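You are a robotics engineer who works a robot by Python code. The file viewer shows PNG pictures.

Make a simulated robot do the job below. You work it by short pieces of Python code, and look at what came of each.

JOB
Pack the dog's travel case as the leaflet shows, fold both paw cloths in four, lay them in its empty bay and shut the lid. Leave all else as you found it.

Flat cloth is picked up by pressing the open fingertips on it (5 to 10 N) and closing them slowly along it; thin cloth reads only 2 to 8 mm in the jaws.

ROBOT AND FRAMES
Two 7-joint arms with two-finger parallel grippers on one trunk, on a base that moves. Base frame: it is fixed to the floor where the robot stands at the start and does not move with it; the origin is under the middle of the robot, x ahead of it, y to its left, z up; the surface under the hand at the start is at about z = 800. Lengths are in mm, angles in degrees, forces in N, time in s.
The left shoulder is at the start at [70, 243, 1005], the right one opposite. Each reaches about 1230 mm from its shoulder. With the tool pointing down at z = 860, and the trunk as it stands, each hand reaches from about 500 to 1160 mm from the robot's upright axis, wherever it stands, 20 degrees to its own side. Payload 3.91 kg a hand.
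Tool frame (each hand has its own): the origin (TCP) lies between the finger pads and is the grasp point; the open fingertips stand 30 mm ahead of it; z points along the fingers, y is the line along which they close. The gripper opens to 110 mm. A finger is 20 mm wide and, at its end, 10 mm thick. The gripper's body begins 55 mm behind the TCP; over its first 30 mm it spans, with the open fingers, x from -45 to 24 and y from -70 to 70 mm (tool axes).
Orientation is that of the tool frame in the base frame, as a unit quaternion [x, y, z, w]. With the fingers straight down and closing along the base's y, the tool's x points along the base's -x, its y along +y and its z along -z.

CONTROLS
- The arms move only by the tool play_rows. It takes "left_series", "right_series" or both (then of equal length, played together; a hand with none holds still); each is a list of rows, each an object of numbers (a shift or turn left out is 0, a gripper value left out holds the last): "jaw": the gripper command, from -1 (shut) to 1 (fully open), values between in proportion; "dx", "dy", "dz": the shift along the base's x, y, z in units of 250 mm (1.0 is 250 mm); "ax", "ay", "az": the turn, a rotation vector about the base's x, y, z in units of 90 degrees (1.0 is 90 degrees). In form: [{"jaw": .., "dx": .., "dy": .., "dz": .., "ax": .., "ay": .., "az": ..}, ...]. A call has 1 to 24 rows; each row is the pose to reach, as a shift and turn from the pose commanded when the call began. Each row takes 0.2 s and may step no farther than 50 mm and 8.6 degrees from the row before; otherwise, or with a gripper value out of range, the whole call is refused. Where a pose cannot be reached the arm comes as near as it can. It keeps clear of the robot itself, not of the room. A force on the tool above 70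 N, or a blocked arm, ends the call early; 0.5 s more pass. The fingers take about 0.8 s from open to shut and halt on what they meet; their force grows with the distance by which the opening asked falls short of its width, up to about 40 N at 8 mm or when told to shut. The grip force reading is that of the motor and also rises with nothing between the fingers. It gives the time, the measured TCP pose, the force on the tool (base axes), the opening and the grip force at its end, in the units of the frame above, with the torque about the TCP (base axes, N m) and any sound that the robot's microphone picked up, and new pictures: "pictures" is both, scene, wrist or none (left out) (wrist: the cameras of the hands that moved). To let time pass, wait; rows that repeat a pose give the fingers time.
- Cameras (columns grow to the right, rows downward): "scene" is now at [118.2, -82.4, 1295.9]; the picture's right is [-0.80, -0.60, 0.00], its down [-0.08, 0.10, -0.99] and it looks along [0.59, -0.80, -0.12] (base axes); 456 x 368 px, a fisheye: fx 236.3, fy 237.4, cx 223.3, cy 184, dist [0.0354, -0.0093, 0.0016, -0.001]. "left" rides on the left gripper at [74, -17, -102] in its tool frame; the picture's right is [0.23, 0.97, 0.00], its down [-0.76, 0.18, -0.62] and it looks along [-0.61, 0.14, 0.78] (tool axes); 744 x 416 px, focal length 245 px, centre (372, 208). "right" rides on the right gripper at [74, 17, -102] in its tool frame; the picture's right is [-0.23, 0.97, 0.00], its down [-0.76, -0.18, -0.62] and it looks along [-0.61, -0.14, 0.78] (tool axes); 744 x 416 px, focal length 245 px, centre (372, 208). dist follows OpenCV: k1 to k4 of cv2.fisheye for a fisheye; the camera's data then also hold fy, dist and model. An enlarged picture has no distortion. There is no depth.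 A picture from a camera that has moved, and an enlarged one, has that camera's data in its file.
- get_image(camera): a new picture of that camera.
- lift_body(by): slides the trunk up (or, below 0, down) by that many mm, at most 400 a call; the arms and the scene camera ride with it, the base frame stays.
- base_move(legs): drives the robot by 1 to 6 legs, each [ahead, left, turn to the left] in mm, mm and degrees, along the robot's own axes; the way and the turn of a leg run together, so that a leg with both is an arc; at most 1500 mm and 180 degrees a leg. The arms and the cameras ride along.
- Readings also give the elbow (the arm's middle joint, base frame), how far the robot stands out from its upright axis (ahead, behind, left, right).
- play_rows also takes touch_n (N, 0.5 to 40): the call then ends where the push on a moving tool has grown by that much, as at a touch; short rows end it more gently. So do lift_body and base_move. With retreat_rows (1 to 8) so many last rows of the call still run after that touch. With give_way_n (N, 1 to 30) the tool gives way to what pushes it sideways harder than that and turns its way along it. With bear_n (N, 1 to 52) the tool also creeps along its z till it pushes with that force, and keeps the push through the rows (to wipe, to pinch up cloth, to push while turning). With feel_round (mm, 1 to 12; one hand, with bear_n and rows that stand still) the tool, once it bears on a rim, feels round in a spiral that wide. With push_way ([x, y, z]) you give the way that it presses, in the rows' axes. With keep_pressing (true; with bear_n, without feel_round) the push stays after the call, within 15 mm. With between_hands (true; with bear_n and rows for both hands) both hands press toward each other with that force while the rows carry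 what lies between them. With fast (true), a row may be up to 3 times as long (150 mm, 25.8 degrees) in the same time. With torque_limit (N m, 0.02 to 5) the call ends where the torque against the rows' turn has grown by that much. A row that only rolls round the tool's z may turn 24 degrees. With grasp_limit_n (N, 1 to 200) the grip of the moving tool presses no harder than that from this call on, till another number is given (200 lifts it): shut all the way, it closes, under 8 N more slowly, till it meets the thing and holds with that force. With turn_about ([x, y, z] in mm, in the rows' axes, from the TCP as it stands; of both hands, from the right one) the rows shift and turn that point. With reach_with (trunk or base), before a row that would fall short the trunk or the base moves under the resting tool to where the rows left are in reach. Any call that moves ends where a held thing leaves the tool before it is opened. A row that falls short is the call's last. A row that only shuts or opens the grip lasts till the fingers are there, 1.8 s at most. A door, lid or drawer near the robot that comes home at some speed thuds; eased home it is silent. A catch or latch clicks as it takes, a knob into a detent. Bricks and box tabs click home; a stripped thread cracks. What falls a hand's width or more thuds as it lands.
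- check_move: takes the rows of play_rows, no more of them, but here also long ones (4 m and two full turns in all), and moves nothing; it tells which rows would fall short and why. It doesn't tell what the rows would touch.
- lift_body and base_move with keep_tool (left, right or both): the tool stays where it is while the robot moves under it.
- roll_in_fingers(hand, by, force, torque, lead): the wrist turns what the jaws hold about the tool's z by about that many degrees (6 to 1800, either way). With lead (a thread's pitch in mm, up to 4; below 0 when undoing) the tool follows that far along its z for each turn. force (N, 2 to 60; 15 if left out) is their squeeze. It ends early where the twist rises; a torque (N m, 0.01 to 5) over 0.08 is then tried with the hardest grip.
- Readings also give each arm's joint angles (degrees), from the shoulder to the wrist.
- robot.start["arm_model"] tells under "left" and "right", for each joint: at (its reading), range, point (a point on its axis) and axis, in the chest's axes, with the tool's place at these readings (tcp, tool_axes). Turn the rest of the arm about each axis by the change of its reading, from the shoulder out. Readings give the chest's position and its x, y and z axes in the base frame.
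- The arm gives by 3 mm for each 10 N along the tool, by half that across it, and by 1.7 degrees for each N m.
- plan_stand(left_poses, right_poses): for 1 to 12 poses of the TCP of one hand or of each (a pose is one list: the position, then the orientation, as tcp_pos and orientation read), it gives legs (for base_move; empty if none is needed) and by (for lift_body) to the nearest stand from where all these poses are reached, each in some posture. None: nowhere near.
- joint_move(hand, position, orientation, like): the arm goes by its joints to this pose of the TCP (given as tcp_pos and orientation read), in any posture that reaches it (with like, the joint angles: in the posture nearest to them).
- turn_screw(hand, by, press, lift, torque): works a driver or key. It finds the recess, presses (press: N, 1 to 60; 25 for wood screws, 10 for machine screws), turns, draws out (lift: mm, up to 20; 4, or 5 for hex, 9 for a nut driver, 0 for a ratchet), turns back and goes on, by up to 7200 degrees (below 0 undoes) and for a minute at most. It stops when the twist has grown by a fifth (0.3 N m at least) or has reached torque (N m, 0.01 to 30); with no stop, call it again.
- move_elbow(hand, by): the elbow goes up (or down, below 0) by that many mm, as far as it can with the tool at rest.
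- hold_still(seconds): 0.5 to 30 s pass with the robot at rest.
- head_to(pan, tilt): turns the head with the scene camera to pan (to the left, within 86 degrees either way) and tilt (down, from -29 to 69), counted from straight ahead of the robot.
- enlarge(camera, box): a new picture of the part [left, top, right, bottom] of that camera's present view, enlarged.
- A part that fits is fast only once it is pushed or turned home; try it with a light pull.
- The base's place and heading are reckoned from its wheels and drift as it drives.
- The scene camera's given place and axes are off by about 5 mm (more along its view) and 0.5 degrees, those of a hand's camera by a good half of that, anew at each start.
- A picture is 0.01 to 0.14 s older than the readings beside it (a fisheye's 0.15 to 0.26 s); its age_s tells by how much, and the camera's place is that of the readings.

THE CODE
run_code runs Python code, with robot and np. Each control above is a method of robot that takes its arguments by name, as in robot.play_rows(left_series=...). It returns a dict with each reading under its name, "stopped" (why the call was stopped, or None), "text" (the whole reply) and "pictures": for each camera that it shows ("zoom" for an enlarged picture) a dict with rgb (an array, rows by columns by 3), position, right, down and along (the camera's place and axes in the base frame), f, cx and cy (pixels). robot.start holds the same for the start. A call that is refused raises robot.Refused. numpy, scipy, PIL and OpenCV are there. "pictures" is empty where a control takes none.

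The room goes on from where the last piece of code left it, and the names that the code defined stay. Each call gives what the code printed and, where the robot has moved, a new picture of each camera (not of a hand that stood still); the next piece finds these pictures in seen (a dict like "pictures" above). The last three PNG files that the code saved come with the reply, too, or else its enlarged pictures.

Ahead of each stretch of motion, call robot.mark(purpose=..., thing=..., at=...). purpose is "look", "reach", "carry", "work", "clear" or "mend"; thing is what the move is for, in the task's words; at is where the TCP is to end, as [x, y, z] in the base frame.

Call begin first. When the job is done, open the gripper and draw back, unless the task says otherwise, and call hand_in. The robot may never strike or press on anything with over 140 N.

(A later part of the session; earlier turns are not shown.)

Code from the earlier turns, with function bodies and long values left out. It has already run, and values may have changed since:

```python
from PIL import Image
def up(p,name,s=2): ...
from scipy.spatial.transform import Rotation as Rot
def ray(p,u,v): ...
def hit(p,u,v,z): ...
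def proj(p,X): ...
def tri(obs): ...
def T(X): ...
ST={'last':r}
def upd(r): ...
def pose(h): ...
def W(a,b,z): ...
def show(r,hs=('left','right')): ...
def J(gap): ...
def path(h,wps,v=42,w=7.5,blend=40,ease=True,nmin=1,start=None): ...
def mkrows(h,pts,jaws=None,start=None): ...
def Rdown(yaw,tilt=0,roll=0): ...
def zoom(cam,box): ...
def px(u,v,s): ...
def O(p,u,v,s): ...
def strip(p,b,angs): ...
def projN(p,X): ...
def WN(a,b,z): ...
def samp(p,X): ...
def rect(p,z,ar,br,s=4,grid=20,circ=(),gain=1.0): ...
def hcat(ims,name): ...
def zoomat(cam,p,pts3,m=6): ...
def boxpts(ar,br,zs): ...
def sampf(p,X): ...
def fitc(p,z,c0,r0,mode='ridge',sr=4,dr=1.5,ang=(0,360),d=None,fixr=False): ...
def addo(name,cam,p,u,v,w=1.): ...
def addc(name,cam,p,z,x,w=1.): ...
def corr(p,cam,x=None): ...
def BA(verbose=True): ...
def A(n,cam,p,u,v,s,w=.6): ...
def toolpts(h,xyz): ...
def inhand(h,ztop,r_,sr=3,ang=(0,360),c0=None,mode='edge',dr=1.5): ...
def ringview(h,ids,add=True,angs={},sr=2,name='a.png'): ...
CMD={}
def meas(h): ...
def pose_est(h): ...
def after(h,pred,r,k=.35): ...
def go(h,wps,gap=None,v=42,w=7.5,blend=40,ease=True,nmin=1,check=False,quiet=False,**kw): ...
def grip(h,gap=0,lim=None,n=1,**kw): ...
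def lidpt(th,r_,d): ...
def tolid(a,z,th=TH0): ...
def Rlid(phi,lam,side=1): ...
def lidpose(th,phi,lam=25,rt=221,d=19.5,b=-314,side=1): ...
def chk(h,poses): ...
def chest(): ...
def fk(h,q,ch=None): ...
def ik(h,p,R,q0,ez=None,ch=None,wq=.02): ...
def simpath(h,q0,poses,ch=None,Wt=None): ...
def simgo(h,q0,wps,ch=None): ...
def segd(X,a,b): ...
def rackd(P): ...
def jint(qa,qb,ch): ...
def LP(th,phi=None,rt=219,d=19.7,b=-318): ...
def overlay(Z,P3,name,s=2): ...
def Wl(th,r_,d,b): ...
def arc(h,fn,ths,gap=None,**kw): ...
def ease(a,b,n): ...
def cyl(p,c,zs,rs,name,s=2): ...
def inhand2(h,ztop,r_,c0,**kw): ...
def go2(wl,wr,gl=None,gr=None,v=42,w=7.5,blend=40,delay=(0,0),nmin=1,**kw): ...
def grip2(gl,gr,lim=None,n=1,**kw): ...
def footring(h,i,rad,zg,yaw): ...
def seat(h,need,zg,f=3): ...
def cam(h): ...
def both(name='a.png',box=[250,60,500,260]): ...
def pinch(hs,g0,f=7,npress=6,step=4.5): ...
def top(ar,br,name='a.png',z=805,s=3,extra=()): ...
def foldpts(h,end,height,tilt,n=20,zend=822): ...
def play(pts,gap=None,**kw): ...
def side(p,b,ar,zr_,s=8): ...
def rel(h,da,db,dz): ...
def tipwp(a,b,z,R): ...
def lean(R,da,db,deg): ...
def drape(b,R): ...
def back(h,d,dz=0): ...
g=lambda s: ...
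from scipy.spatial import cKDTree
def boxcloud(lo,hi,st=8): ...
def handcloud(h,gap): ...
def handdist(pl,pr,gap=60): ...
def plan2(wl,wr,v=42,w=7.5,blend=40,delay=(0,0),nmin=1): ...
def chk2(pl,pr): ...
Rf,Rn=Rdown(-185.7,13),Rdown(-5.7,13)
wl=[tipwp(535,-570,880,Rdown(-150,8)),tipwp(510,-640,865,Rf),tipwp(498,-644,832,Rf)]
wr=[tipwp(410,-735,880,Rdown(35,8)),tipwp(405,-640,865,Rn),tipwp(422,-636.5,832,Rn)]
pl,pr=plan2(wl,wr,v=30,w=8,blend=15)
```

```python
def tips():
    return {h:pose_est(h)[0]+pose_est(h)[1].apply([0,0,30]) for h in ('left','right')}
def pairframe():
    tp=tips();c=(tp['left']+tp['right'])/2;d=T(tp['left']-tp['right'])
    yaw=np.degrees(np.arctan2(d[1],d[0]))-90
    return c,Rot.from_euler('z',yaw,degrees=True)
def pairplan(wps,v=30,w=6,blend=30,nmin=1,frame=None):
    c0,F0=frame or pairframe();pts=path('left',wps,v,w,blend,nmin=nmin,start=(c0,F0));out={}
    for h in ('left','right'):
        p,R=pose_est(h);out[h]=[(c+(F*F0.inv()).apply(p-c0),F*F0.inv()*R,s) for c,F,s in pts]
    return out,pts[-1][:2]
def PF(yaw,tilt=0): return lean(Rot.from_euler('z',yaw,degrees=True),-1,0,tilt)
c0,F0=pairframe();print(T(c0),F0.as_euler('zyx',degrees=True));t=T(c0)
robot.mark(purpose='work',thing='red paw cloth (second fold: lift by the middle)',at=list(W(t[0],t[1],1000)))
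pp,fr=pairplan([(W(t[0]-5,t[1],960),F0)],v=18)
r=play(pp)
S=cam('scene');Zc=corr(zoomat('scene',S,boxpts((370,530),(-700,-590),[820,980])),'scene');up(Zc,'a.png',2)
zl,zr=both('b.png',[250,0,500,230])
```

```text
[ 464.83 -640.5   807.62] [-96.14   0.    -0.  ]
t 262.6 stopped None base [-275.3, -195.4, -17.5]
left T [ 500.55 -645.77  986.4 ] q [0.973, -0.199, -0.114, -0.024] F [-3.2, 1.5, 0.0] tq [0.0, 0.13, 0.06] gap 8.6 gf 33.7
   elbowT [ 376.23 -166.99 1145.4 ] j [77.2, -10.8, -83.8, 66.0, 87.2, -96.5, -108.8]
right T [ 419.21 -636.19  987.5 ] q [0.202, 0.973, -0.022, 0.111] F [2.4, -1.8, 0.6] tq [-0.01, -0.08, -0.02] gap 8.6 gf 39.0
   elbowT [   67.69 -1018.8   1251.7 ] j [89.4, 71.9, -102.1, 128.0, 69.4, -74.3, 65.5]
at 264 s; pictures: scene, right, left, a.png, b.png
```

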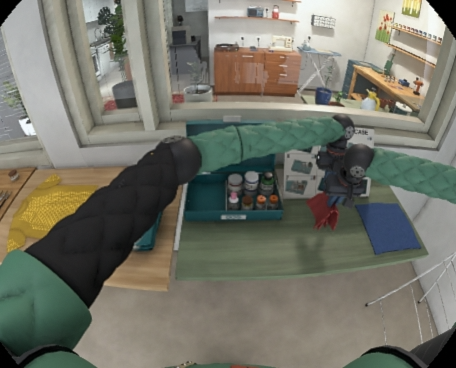

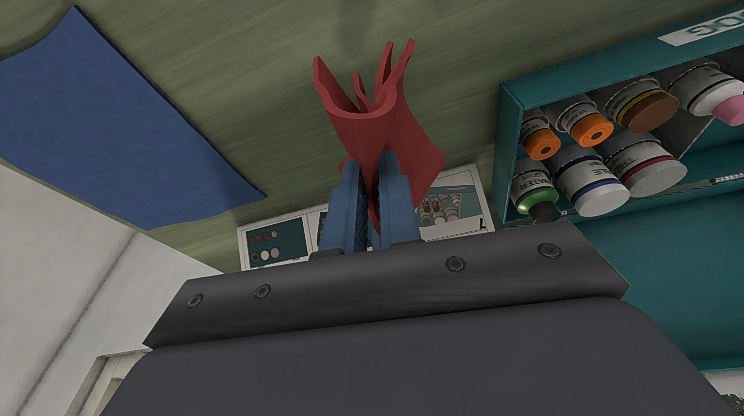

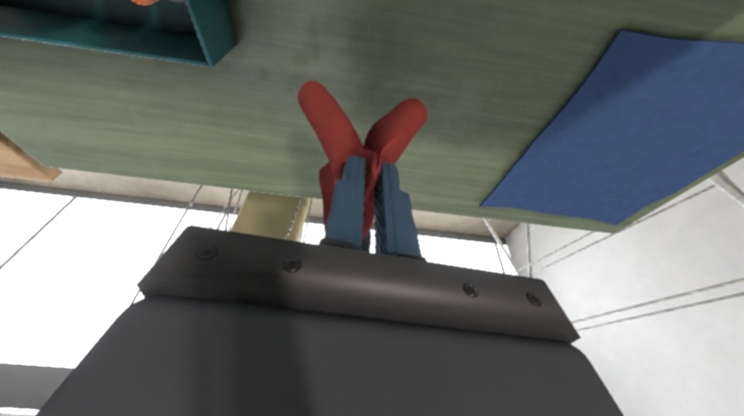

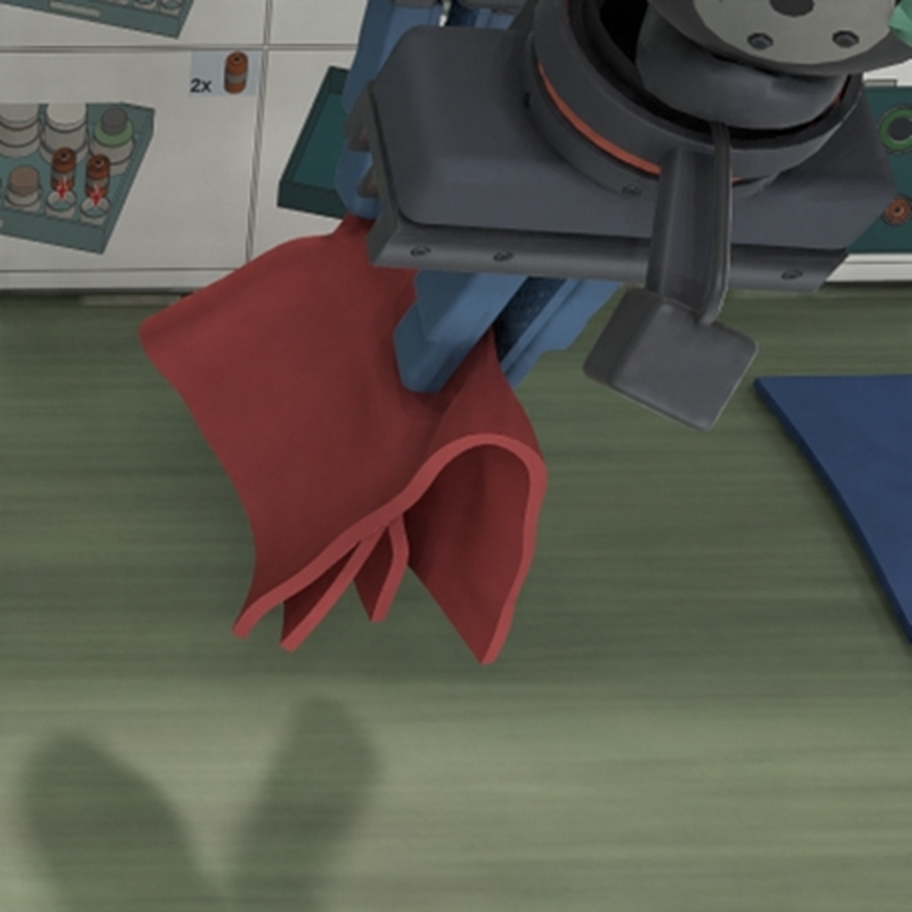

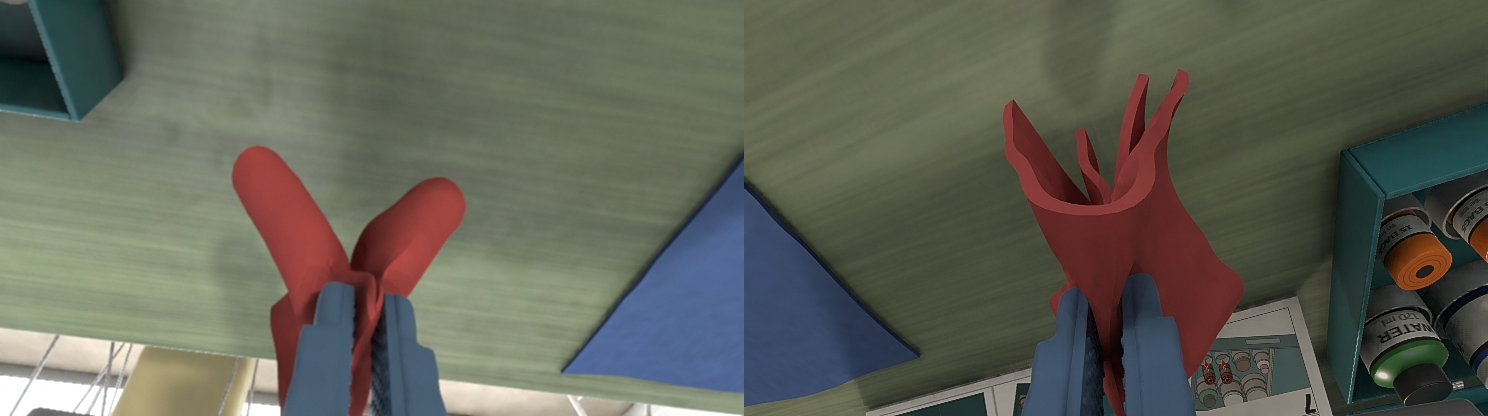

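```python
Lc,Rc=cam('left'),cam('right');c0,F0=pairframe()
def inpair(X): return T(F0.inv().apply(X-c0))
for n,o in {'tubeL':[O(Zc,143,330,2),(Lc,311,84)],'outerL':[O(Zc,240,637,2),(Rc,412,39)],'innerL':[O(Zc,288,650,2),(Rc,389,41)],'innerR':[O(Zc,378,620,2),(Rc,356,72)],'outerR':[O(Zc,487,662,2),(Rc,317,56)],'crest':[O(Zc,490,437,2),(Rc,362,117)]}.items():
    X,e=tri(o);print(n,inpair(X),e)
S=cam('scene');print('shirt',T(hit(S,137,200,850)),T(hit(S,163,203,850)),T(hit(S,157,250,800)))
BC=-207
carry=[(W(440,-560,985),PF(-75)),(W(440,-300,990),PF(-15)),(W(500,BC,990),PF(0)),(W(620,BC,975),PF(0,20)),(W(680,BC,925),PF(0,35))]
pp,fr=pairplan(carry,v=34,w=6.5,blend=40);chk2(pp['left'],pp['right'])
for h in ('left','right'):
    o=simpath(h,ST['last'][h+'_joint angles'],[(x[0]-W(7,-4,12),x[1]) for x in pp[h]])
    for q,P,e in o[::5]+[o[-1]]:print(h,q.round(0),T(P[3]).round(0),T(P[5]).round(0))
```

```text
tubeL [-53.03  44.95 -76.81] [3.9, 3.9]
outerL [-39.77 -64.81 -97.18] [0.9, 0.9]
innerL [ -23.82  -65.64 -101.24] [1.5, 1.5]
innerR [   5.92  -51.27 -100.19] [0.9, 0.9]
outerR [ 29.05 -73.52 -87.61] [0.6, 0.6]
crest [ -2.96 -76.77  13.22] [2.7, 2.7]
shirt [558.07  52.91 850.  ] [543.11 -56.32 850.  ] [366.89 -53.7  800.  ]
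24 every row is in reach
left [  77.   -9.  -83.   69.   88.  -97. -105.] [ 384. -152. 1146.] [ 534. -629. 1165.]
left [ 75.  10. -79.  93.  88. -94. -69.] [ 390.   23. 1125.] [ 507. -460. 1188.]
left [ 72.  27. -76. 109.  85. -90. -41.] [ 343.  185. 1113.] [ 476. -292. 1190.]
left [ 69.  42. -72. 114.  83. -87. -24.] [ 272.  303. 1121.] [ 483. -146. 1191.]
left [ 68.  42. -74. 106.  61. -73. -29.] [ 269.  301. 1110.] [ 539. -119. 1148.]
left [ 65.  41. -75. 103.  47. -63. -28.] [ 265.  293. 1084.] [ 550. -119. 1088.]
right [  90.   71. -102.  129.   71.  -75.   63.] [   74. -1018.  1251.] [ 367. -621. 1166.]
right [  92.   63. -101.  131.   75.  -72.   41.] [ 142. -984. 1259.] [ 360. -539. 1189.]
right [  92.   50. -100.  127.   81.  -70.   18.] [ 242. -909. 1263.] [ 391. -436. 1192.]
right [ 91.  34. -98. 112.  90. -70.  -9.] [ 336. -790. 1260.] [ 473. -313. 1193.]
right [  90.   28. -102.  101.   68.  -60.  -13.] [ 360. -743. 1250.] [ 540. -286. 1150.]
right [  87.   27. -104.   98.   50.  -55.   -8.] [ 364. -732. 1221.] [ 550. -286. 1089.]
at 264 s; pictures: scene
```

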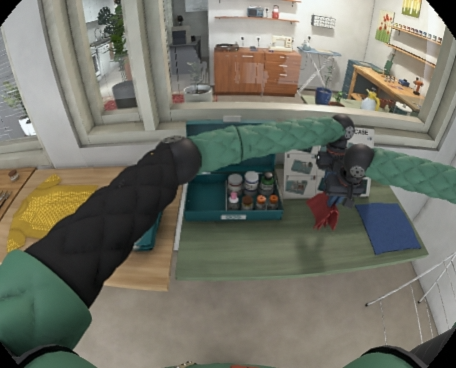

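```python
BC=-209
carry=[(W(440,-560,985),PF(-75)),(W(440,-300,990),PF(-15)),(W(500,BC,990),PF(0)),(W(620,BC,975),PF(0,20)),(W(680,BC,925),PF(0,35))]
pp,fr=pairplan(carry,v=34,w=6.5,blend=40)
robot.mark(purpose='carry',thing='red paw cloth',at=list(W(555,BC+40,848)))
r=play(pp)
zl,zr=both('b.png',[150,0,600,260])
S=cam('scene');Zc=corr(zoomat('scene',S,boxpts((490,760),(-310,-130),[800,930])),'scene');up(Zc,'a.png',2)
```

```text
t 268.9 stopped None base [-275.3, -195.4, -17.5]
left T [ 664.13 -164.92  947.  ] q [0.782, 0.537, 0.085, 0.304] F [-2.0, -0.5, 0.4] tq [0.01, 0.18, -0.09] gap 8.5 gf 32.7
   elbowT [ 267.65  290.11 1086.  ] j [64.8, 40.1, -75.5, 102.6, 46.3, -63.0, -28.2]
right T [ 660.84 -246.28  948.4 ] q [-0.596, 0.739, -0.173, 0.262] F [1.0, 1.9, 0.4] tq [0.1, 0.15, 0.03] gap 8.5 gf 38.4
   elbowT [ 356.81 -738.59 1214.  ] j [85.4, 28.1, -102.8, 98.4, 49.5, -54.5, -8.9]
at 269 s; pictures: scene, right, left, b.png, a.png
```

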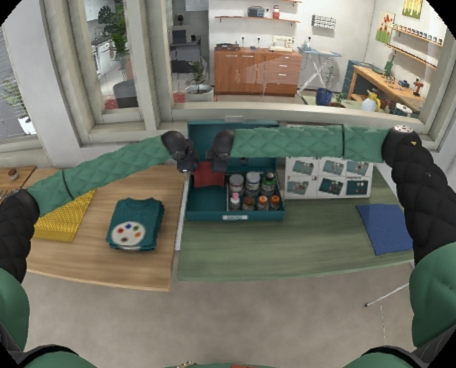

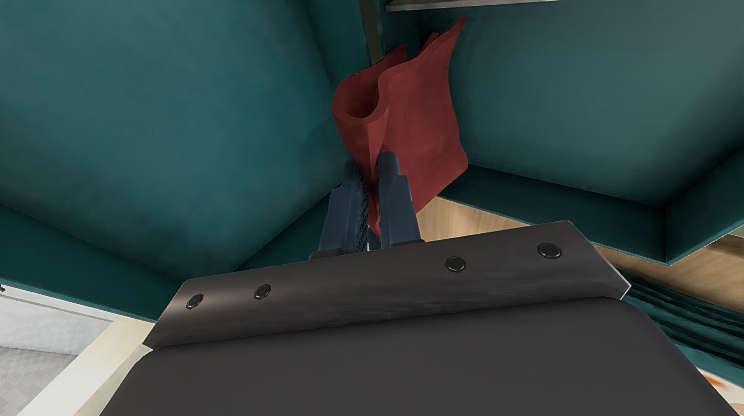

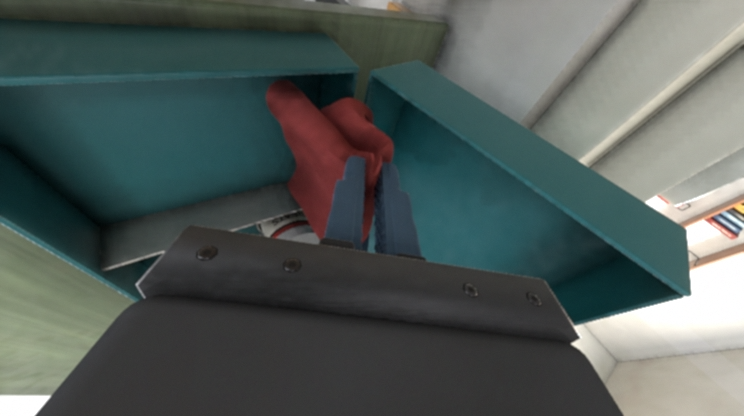

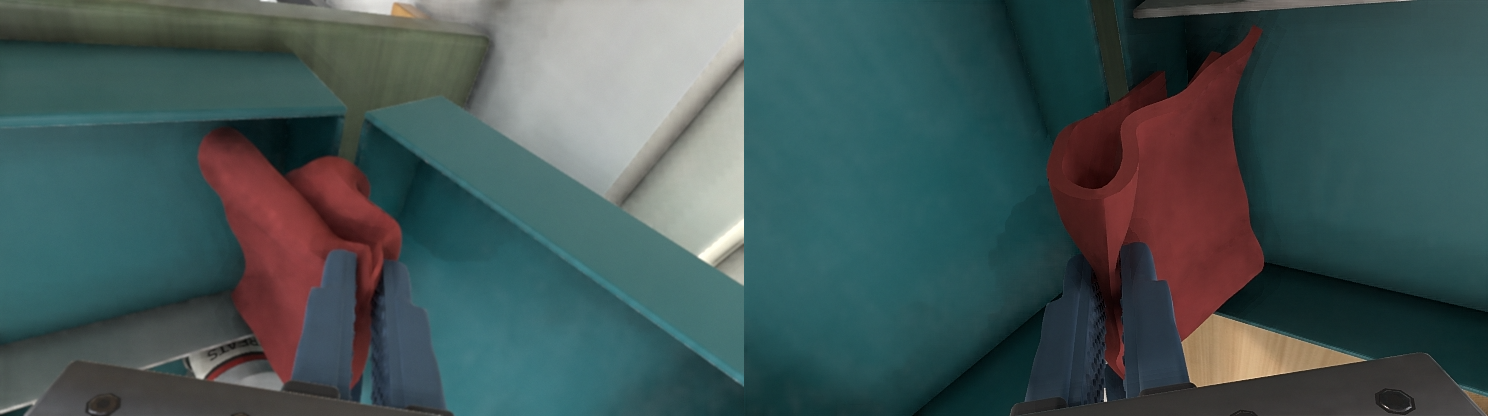

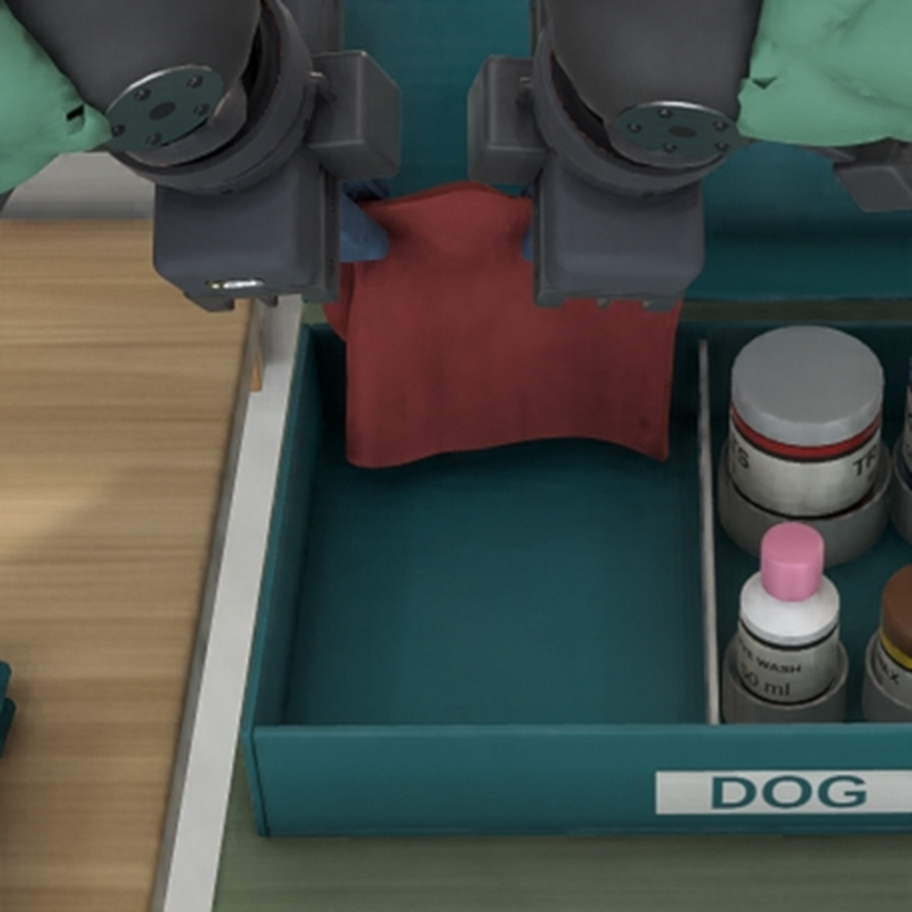

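```python
pp,fr=pairplan([(W(678,BC,900),PF(0,35)),(W(650,BC,892),PF(0,35)),(W(618,BC,874),PF(0,35))],v=10,blend=10,frame=fr)
r=play(pp)
zl,zr=both('b.png',[220,20,540,230])
```

```text
t 271.8 stopped None base [-275.3, -195.4, -17.5]
left T [ 602.14 -165.18  896.  ] q [0.782, 0.537, 0.084, 0.305] F [-1.5, -2.4, -0.2] tq [-0.03, 0.15, -0.12] gap 8.5 gf 33.6
   elbowT [ 236.81  311.11 1057.2 ] j [60.3, 42.7, -77.5, 108.8, 39.9, -62.3, -22.7]
right T [ 600.39 -247.1   895.9 ] q [-0.594, 0.74, -0.175, 0.263] F [1.4, 2.7, -0.4] tq [0.1, 0.18, 0.03] gap 8.5 gf 37.9
   elbowT [ 344.52 -747.5  1181.1 ] j [81.8, 29.6, -104.7, 104.5, 41.2, -56.2, -1.6]
at 272 s; pictures: scene, right, left, b.png
```

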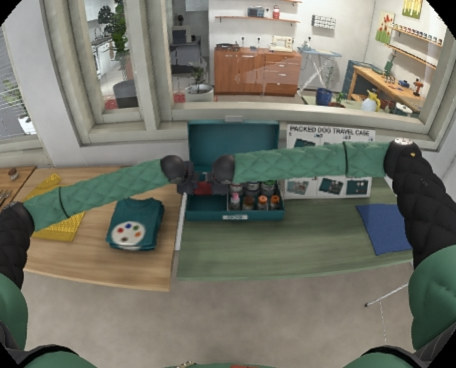

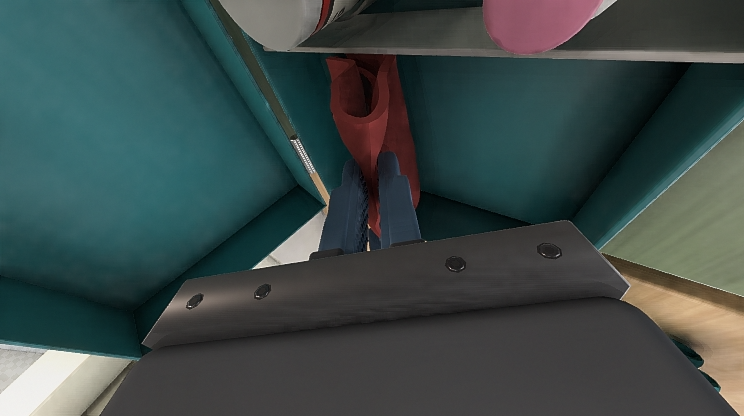

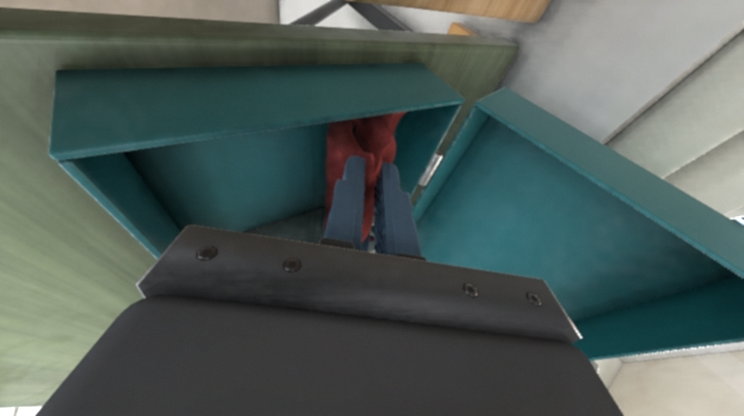

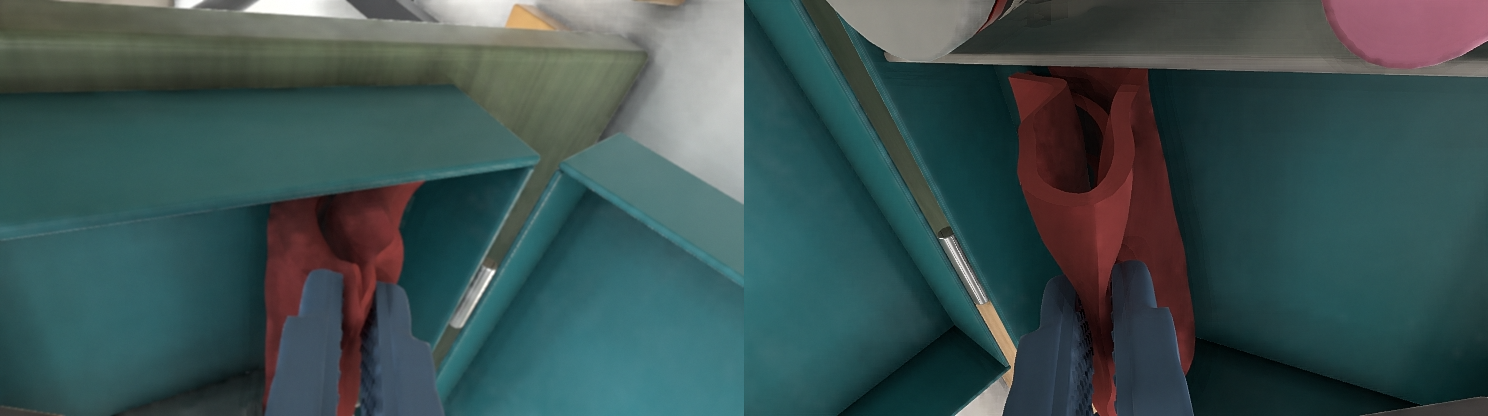

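```python
pp,fr=pairplan([(W(590,BC,846),PF(0,35)),(W(568,BC,827),PF(0,35))],v=10,blend=10,frame=fr)
r=play(pp,touch_n=8)
if not r['stopped']:
    robot.mark(purpose='clear',thing='red paw cloth',at=list(back('left',70)))
    ax_=lean(Rot.identity(),-1,0,35).apply([0,0,1.])
    wl=[(pose_est('left')[0]+ax_*4+[0,0,3],None),(pose_est('left')[0]+ax_*50+[0,0,12],None),(pose_est('left')[0]+ax_*70+[0,0,55],None)]
    wr=[(pose_est('right')[0]+ax_*4+[0,0,3],None),(pose_est('right')[0]+ax_*50+[0,0,12],None),(pose_est('right')[0]+ax_*70+[0,0,55],None)]
    r=go2(wl,wr,gl=24,gr=24,v=10,blend=5)
zl,zr=both('b.png',[180,0,580,250])
S=cam('scene');Zc=corr(zoomat('scene',S,boxpts((490,720),(-310,-130),[800,870])),'scene');up(Zc,'a.png',2)
```

```text
t 275.3 stopped None base [-275.3, -195.4, -17.5]
left T [ 552.06 -164.3   849.5 ] q [0.783, 0.536, 0.084, 0.305] F [-1.5, -3.8, 1.7] tq [-0.07, 0.13, -0.11] gap 8.5 gf 33.2
   elbowT [ 210.56  318.87 1031.9 ] j [55.5, 44.2, -78.8, 112.6, 33.5, -61.6, -18.8]
right T [ 551.33 -247.46  851.3 ] q [-0.593, 0.741, -0.174, 0.262] F [2.1, 3.7, -0.1] tq [0.09, 0.05, 0.02] gap 8.6 gf 38.3
   elbowT [ 336.74 -757.4  1148.9 ] j [77.8, 30.3, -106.0, 108.2, 34.4, -58.1, 3.6]
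t 279.2 stopped None base [-275.3, -195.4, -17.5]
left T [ 510.58 -168.78  960.9 ] q [0.781, 0.538, 0.09, 0.306] F [0.9, -0.4, -0.7] tq [-0.01, -0.03, -0.03] gap 23.7 gf 0.2
   elbowT [ 218.14  339.72 1076.9 ] j [60.9, 47.0, -75.9, 123.2, 39.0, -71.3, -16.3]
right T [ 510.57 -248.89  962.8 ] q [-0.592, 0.74, -0.178, 0.265] F [-0.6, -0.6, -0.6] tq [0.02, 0.01, 0.0] gap 23.5 gf 0.1
   elbowT [ 336.13 -777.41 1213.6 ] j [84.7, 33.0, -103.1, 118.6, 40.7, -65.6, 4.4]
at 279 s; pictures: scene, right, left, b.png, a.png
```

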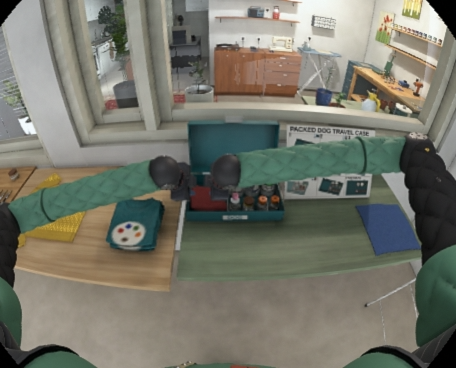

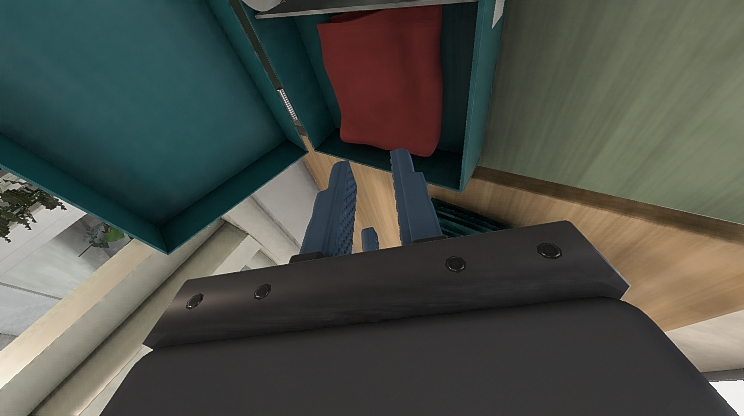

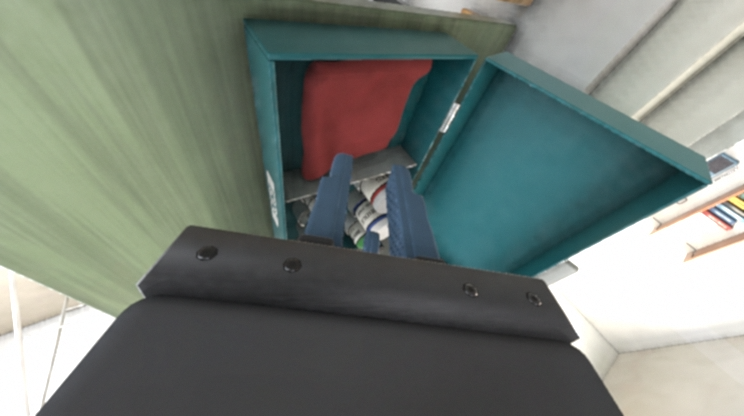

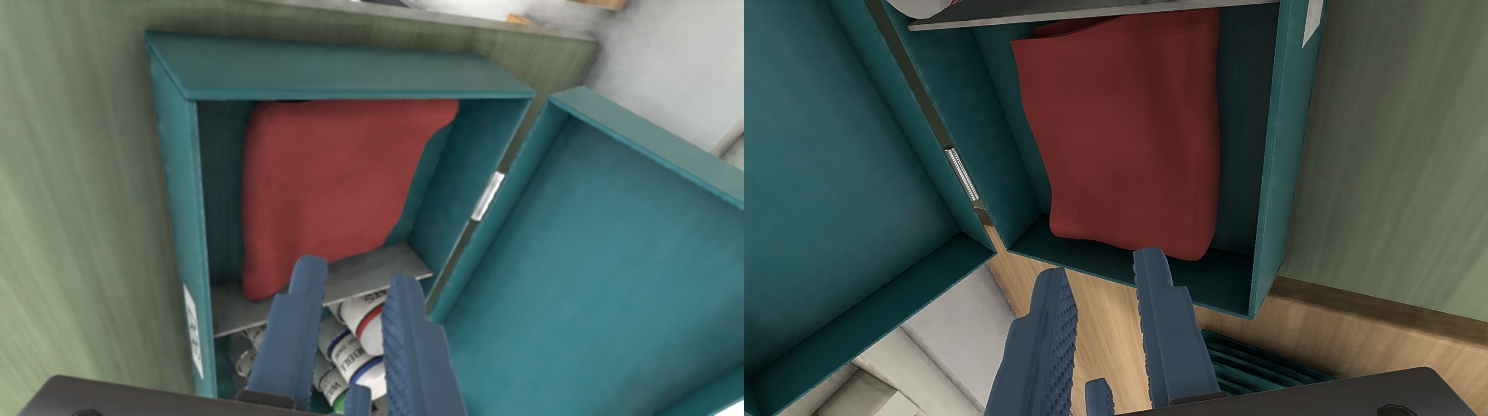

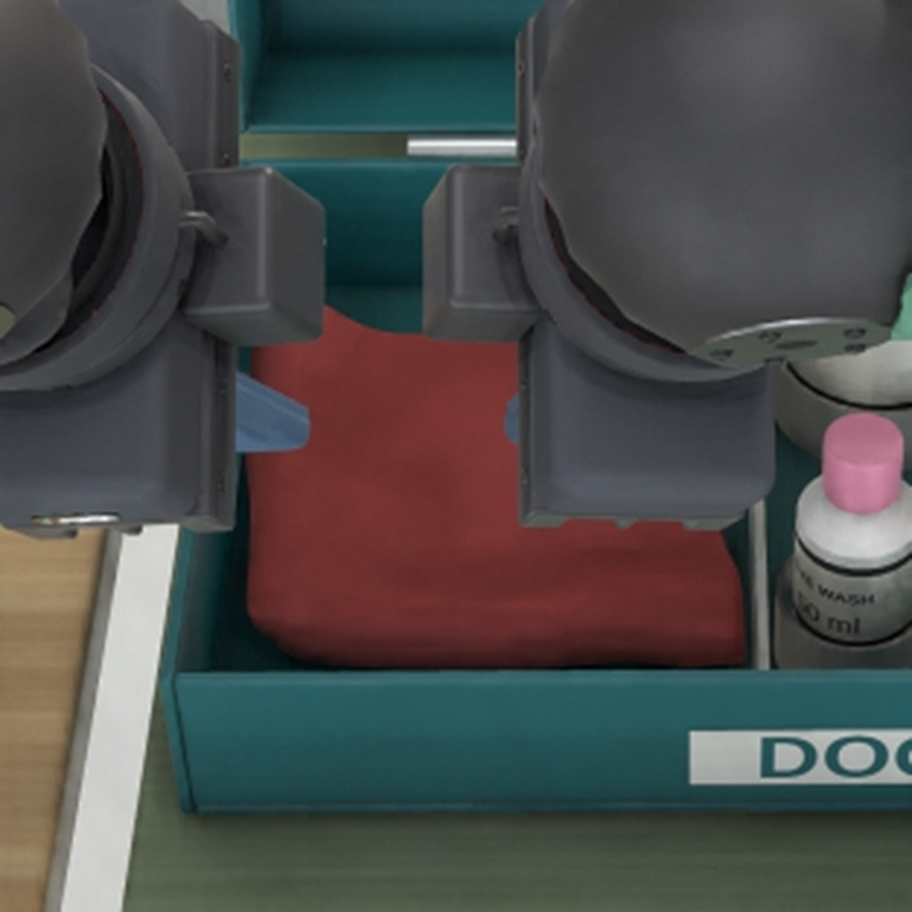

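```python
robot.mark(purpose='reach',thing='blue paw cloth',at=list(W(430,-875,836)))
wl=[(W(470,-150,985),Rdown(-90,8)),(W(420,-330,960),Rdown(-90))]
wr=[(W(480,-330,990),Rdown(90,8)),(W(435,-780,950),Rdown(90)),(W(430,-876,890),None),(W(430,-876,843),None)]
pl,pr=plan2(wl,wr,v=42,blend=30);print(handdist(pl,pr,110))
r=go2(wl,wr,gl=lambda s:24 if s<1 else 52,gr=lambda s:24 if s<1 else 110,v=42,blend=30)
Zc=top((260,600),(-1130,-810),s=2.3,extra=('right',))
S=cam('scene');Zb=corr(zoomat('scene',S,boxpts((490,720),(-510,-130),[800,870])),'scene');up(Zb,'b.png',2)
```

```text
[32, 49, 66, 83, 103, 135, 176, 217, 256, 290, 318, 340, 357, 374, 391, 408, 424, 439, 446, 440, 435]
t 284.5 stopped None base [-275.3, -195.4, -17.5]
left T [ 420.39 -331.01  959.5 ] q [0.807, 0.591, 0.0, -0.001] F [0.0, -0.3, -0.6] tq [-0.02, 0.0, 0.0] gap 51.6 gf 0.1
   elbowT [ 341.7   166.98 1082.6 ] j [68.8, 25.0, -80.7, 113.4, 71.9, -97.3, -4.3]
right T [ 430.52 -878.92  843.  ] q [-0.589, 0.808, -0.003, 0.002] F [0.3, -0.3, -0.6] tq [-0.01, -0.01, -0.03] gap 109.8 gf 0.2
   elbowT [    0.6 -1038.8  1232.8] j [83.7, 79.1, -109.4, 103.2, 81.8, -64.9, -63.7]
at 285 s; pictures: scene, right, left, a.png, b.png
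```

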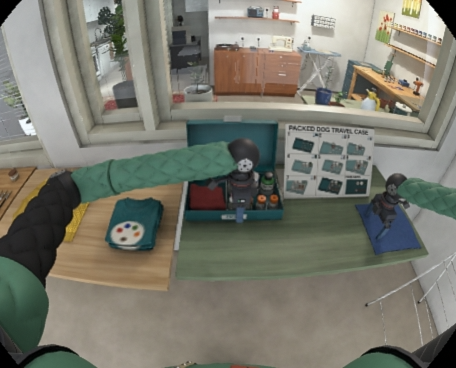

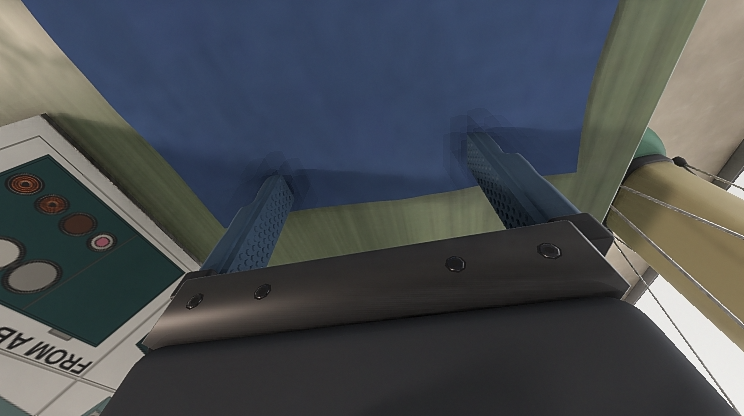

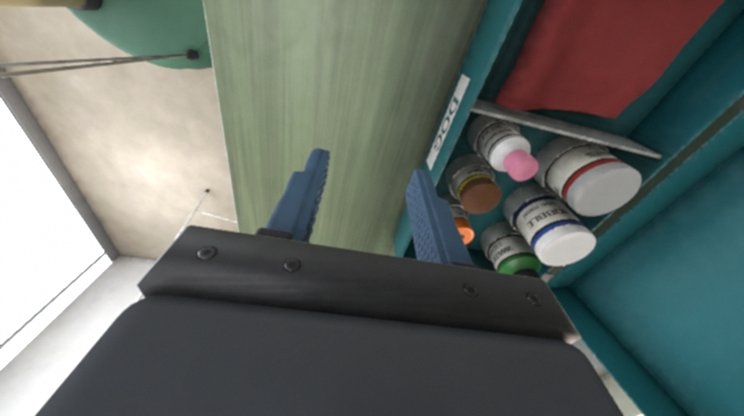

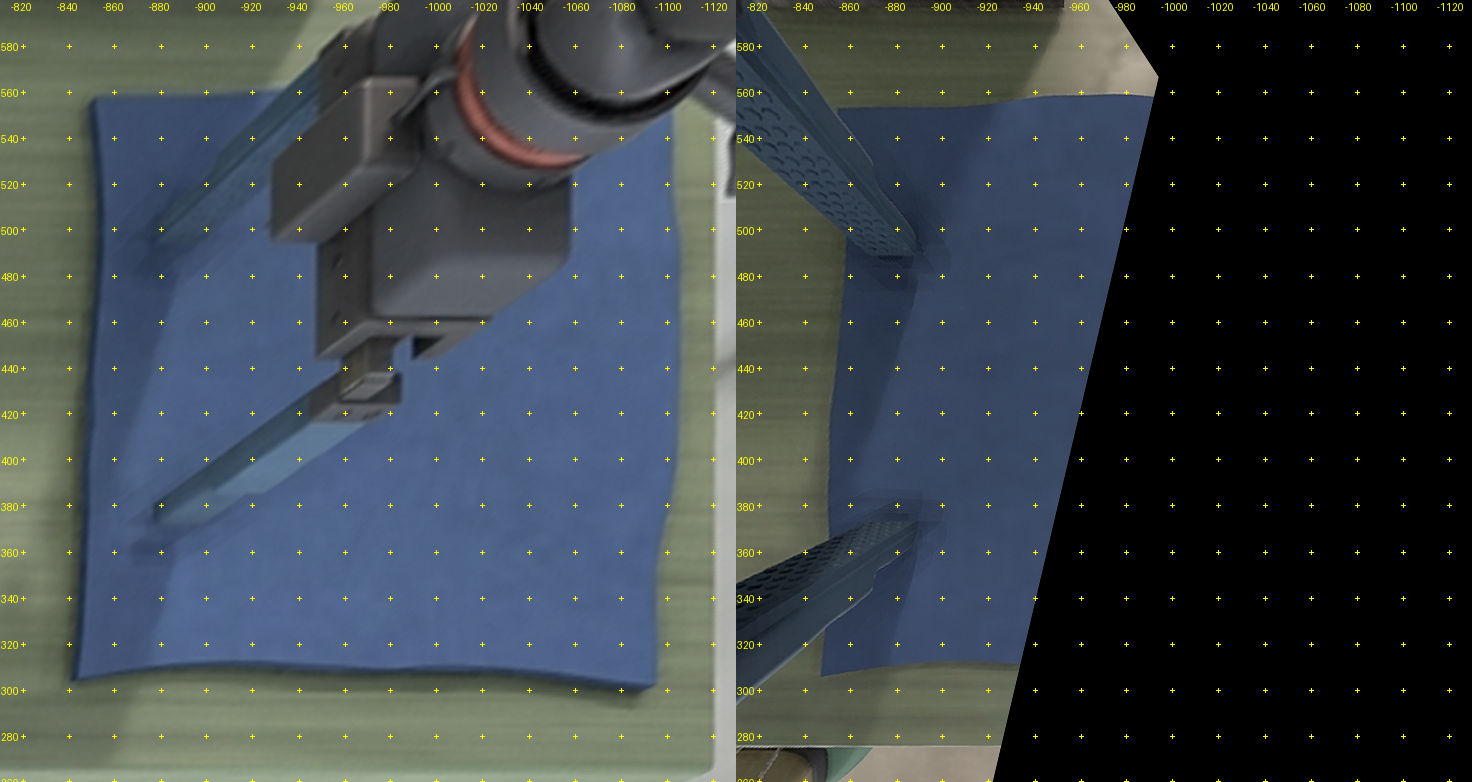

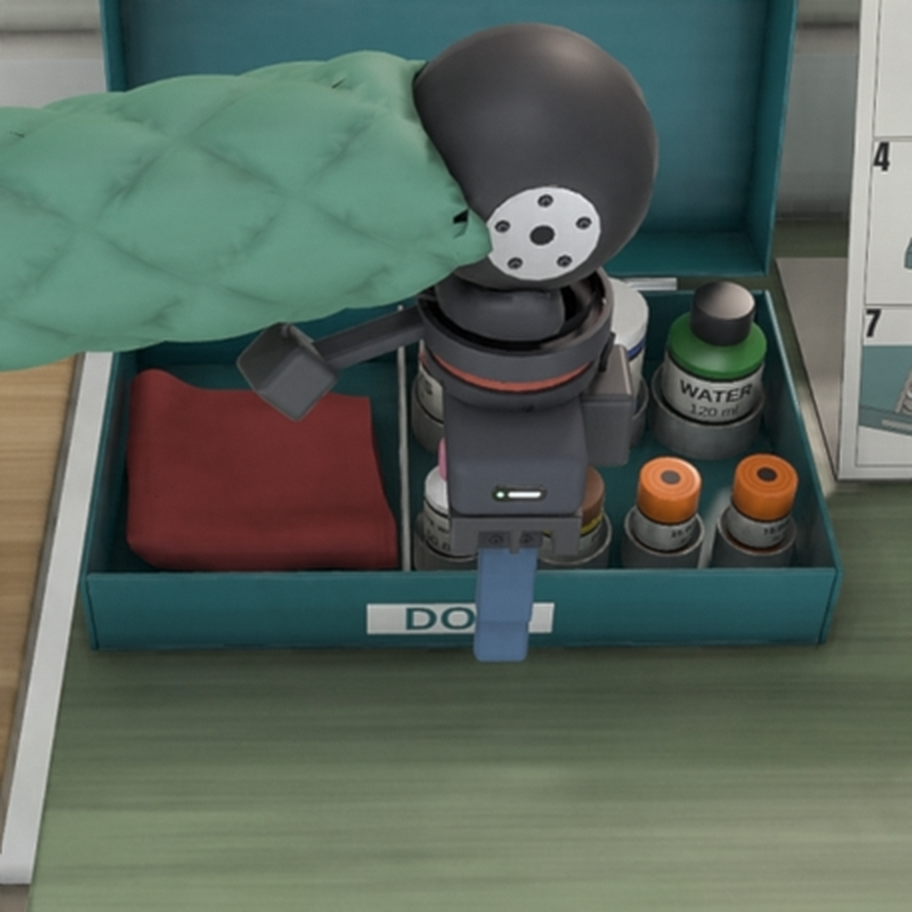

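```python
S=cam('scene');Image.fromarray(S['rgb']).resize((912,736)).save('s.png')
Zc=top((250,720),(-1150,-100),'a.png',z=803,s=1.3)
hcat([Image.fromarray(cam('left')['rgb']),Image.fromarray(cam('right')['rgb'])],'b.png')
print(T(meas('right')[0]),T(meas('left')[0]))
```

```text
[ 430.52 -878.92  843.  ] [ 420.39 -331.01  959.5 ]
at 285 s; pictures: s.png, a.png, b.png
```

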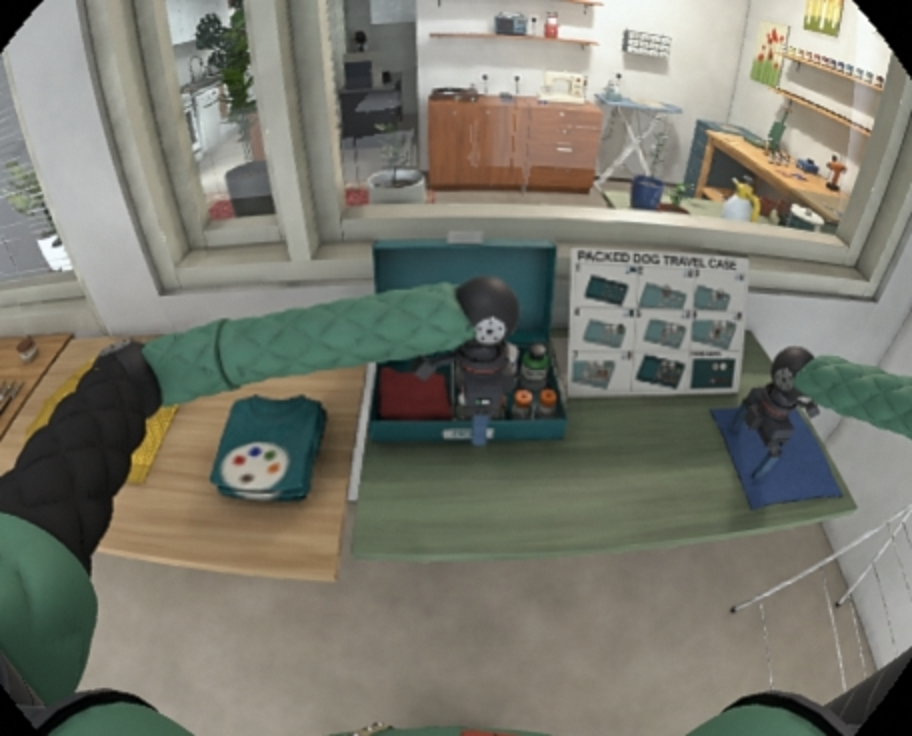

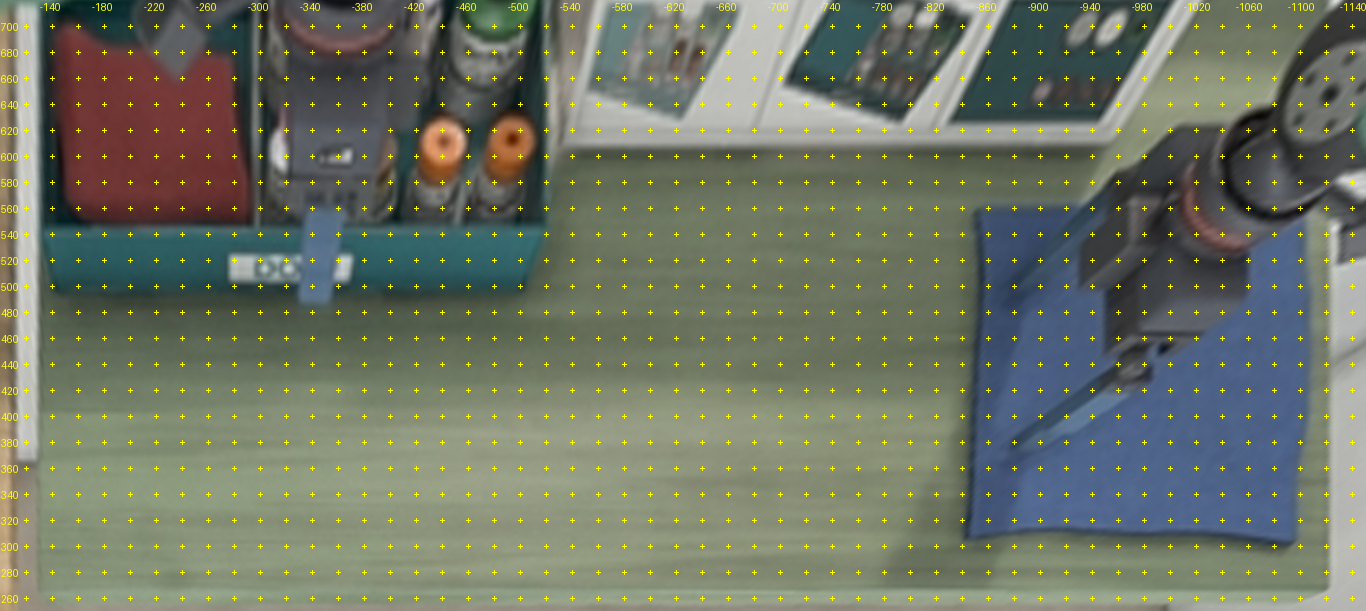

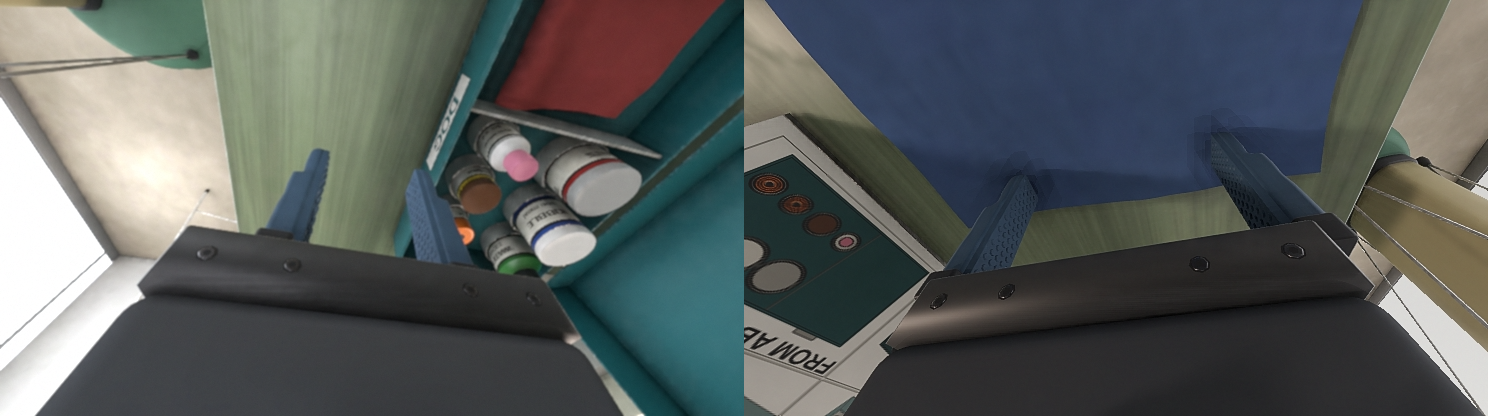

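```python
st=pose_est('right')
end=st[0]+W(0,300,0)
robot.mark(purpose='carry',thing='blue paw cloth',at=[float(x) for x in end+[0,0,-9]])
pts=[st+(0,)]*4+path('right',[(end,None)],v=17,start=st)
print(len(pts))
r=play({'right':pts[:24]},bear_n=3)
CMD['right']=(meas('right')[0],st[1])
Zc=top((250,720),(-1150,-100),'a.png',z=803,s=1.3)
```

```text
24
t 289.7 stopped None base [-275.3, -195.4, -17.5]
right T [ 430.46 -580.42  833.5 ] q [-0.592, 0.806, -0.001, -0.001] F [-0.1, -1.8, 2.7] tq [-0.03, 0.15, 0.11] gap 109.7 gf 0.1
   elbowT [ 157.37 -965.36 1179.7 ] j [77.2, 59.9, -103.7, 116.3, 71.8, -71.2, -29.8]
at 290 s; pictures: scene, right, a.png
```

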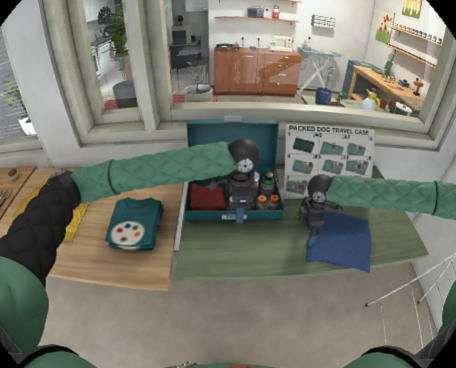

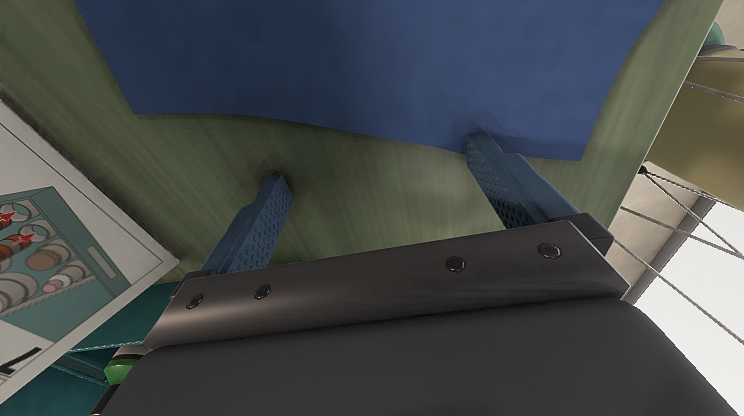

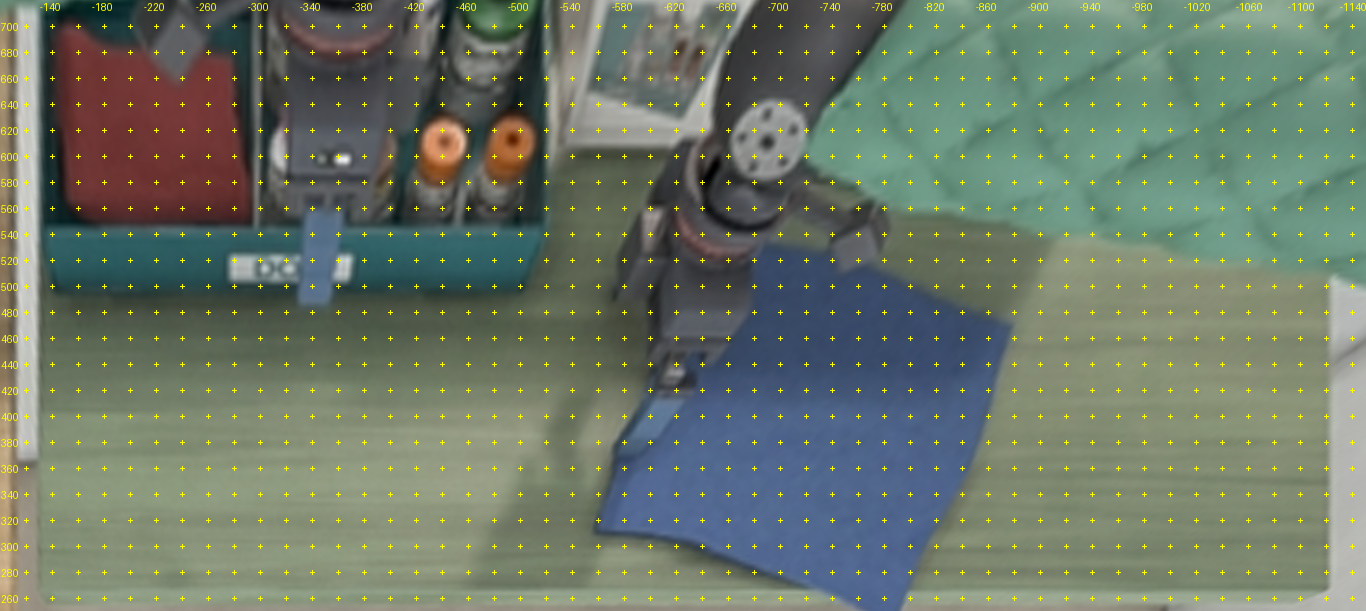

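```python
Zc=top((200,620),(-940,-500),'a.png',z=804,s=2,extra=('right',))
```

```text
at 290 s; pictures: a.png
```

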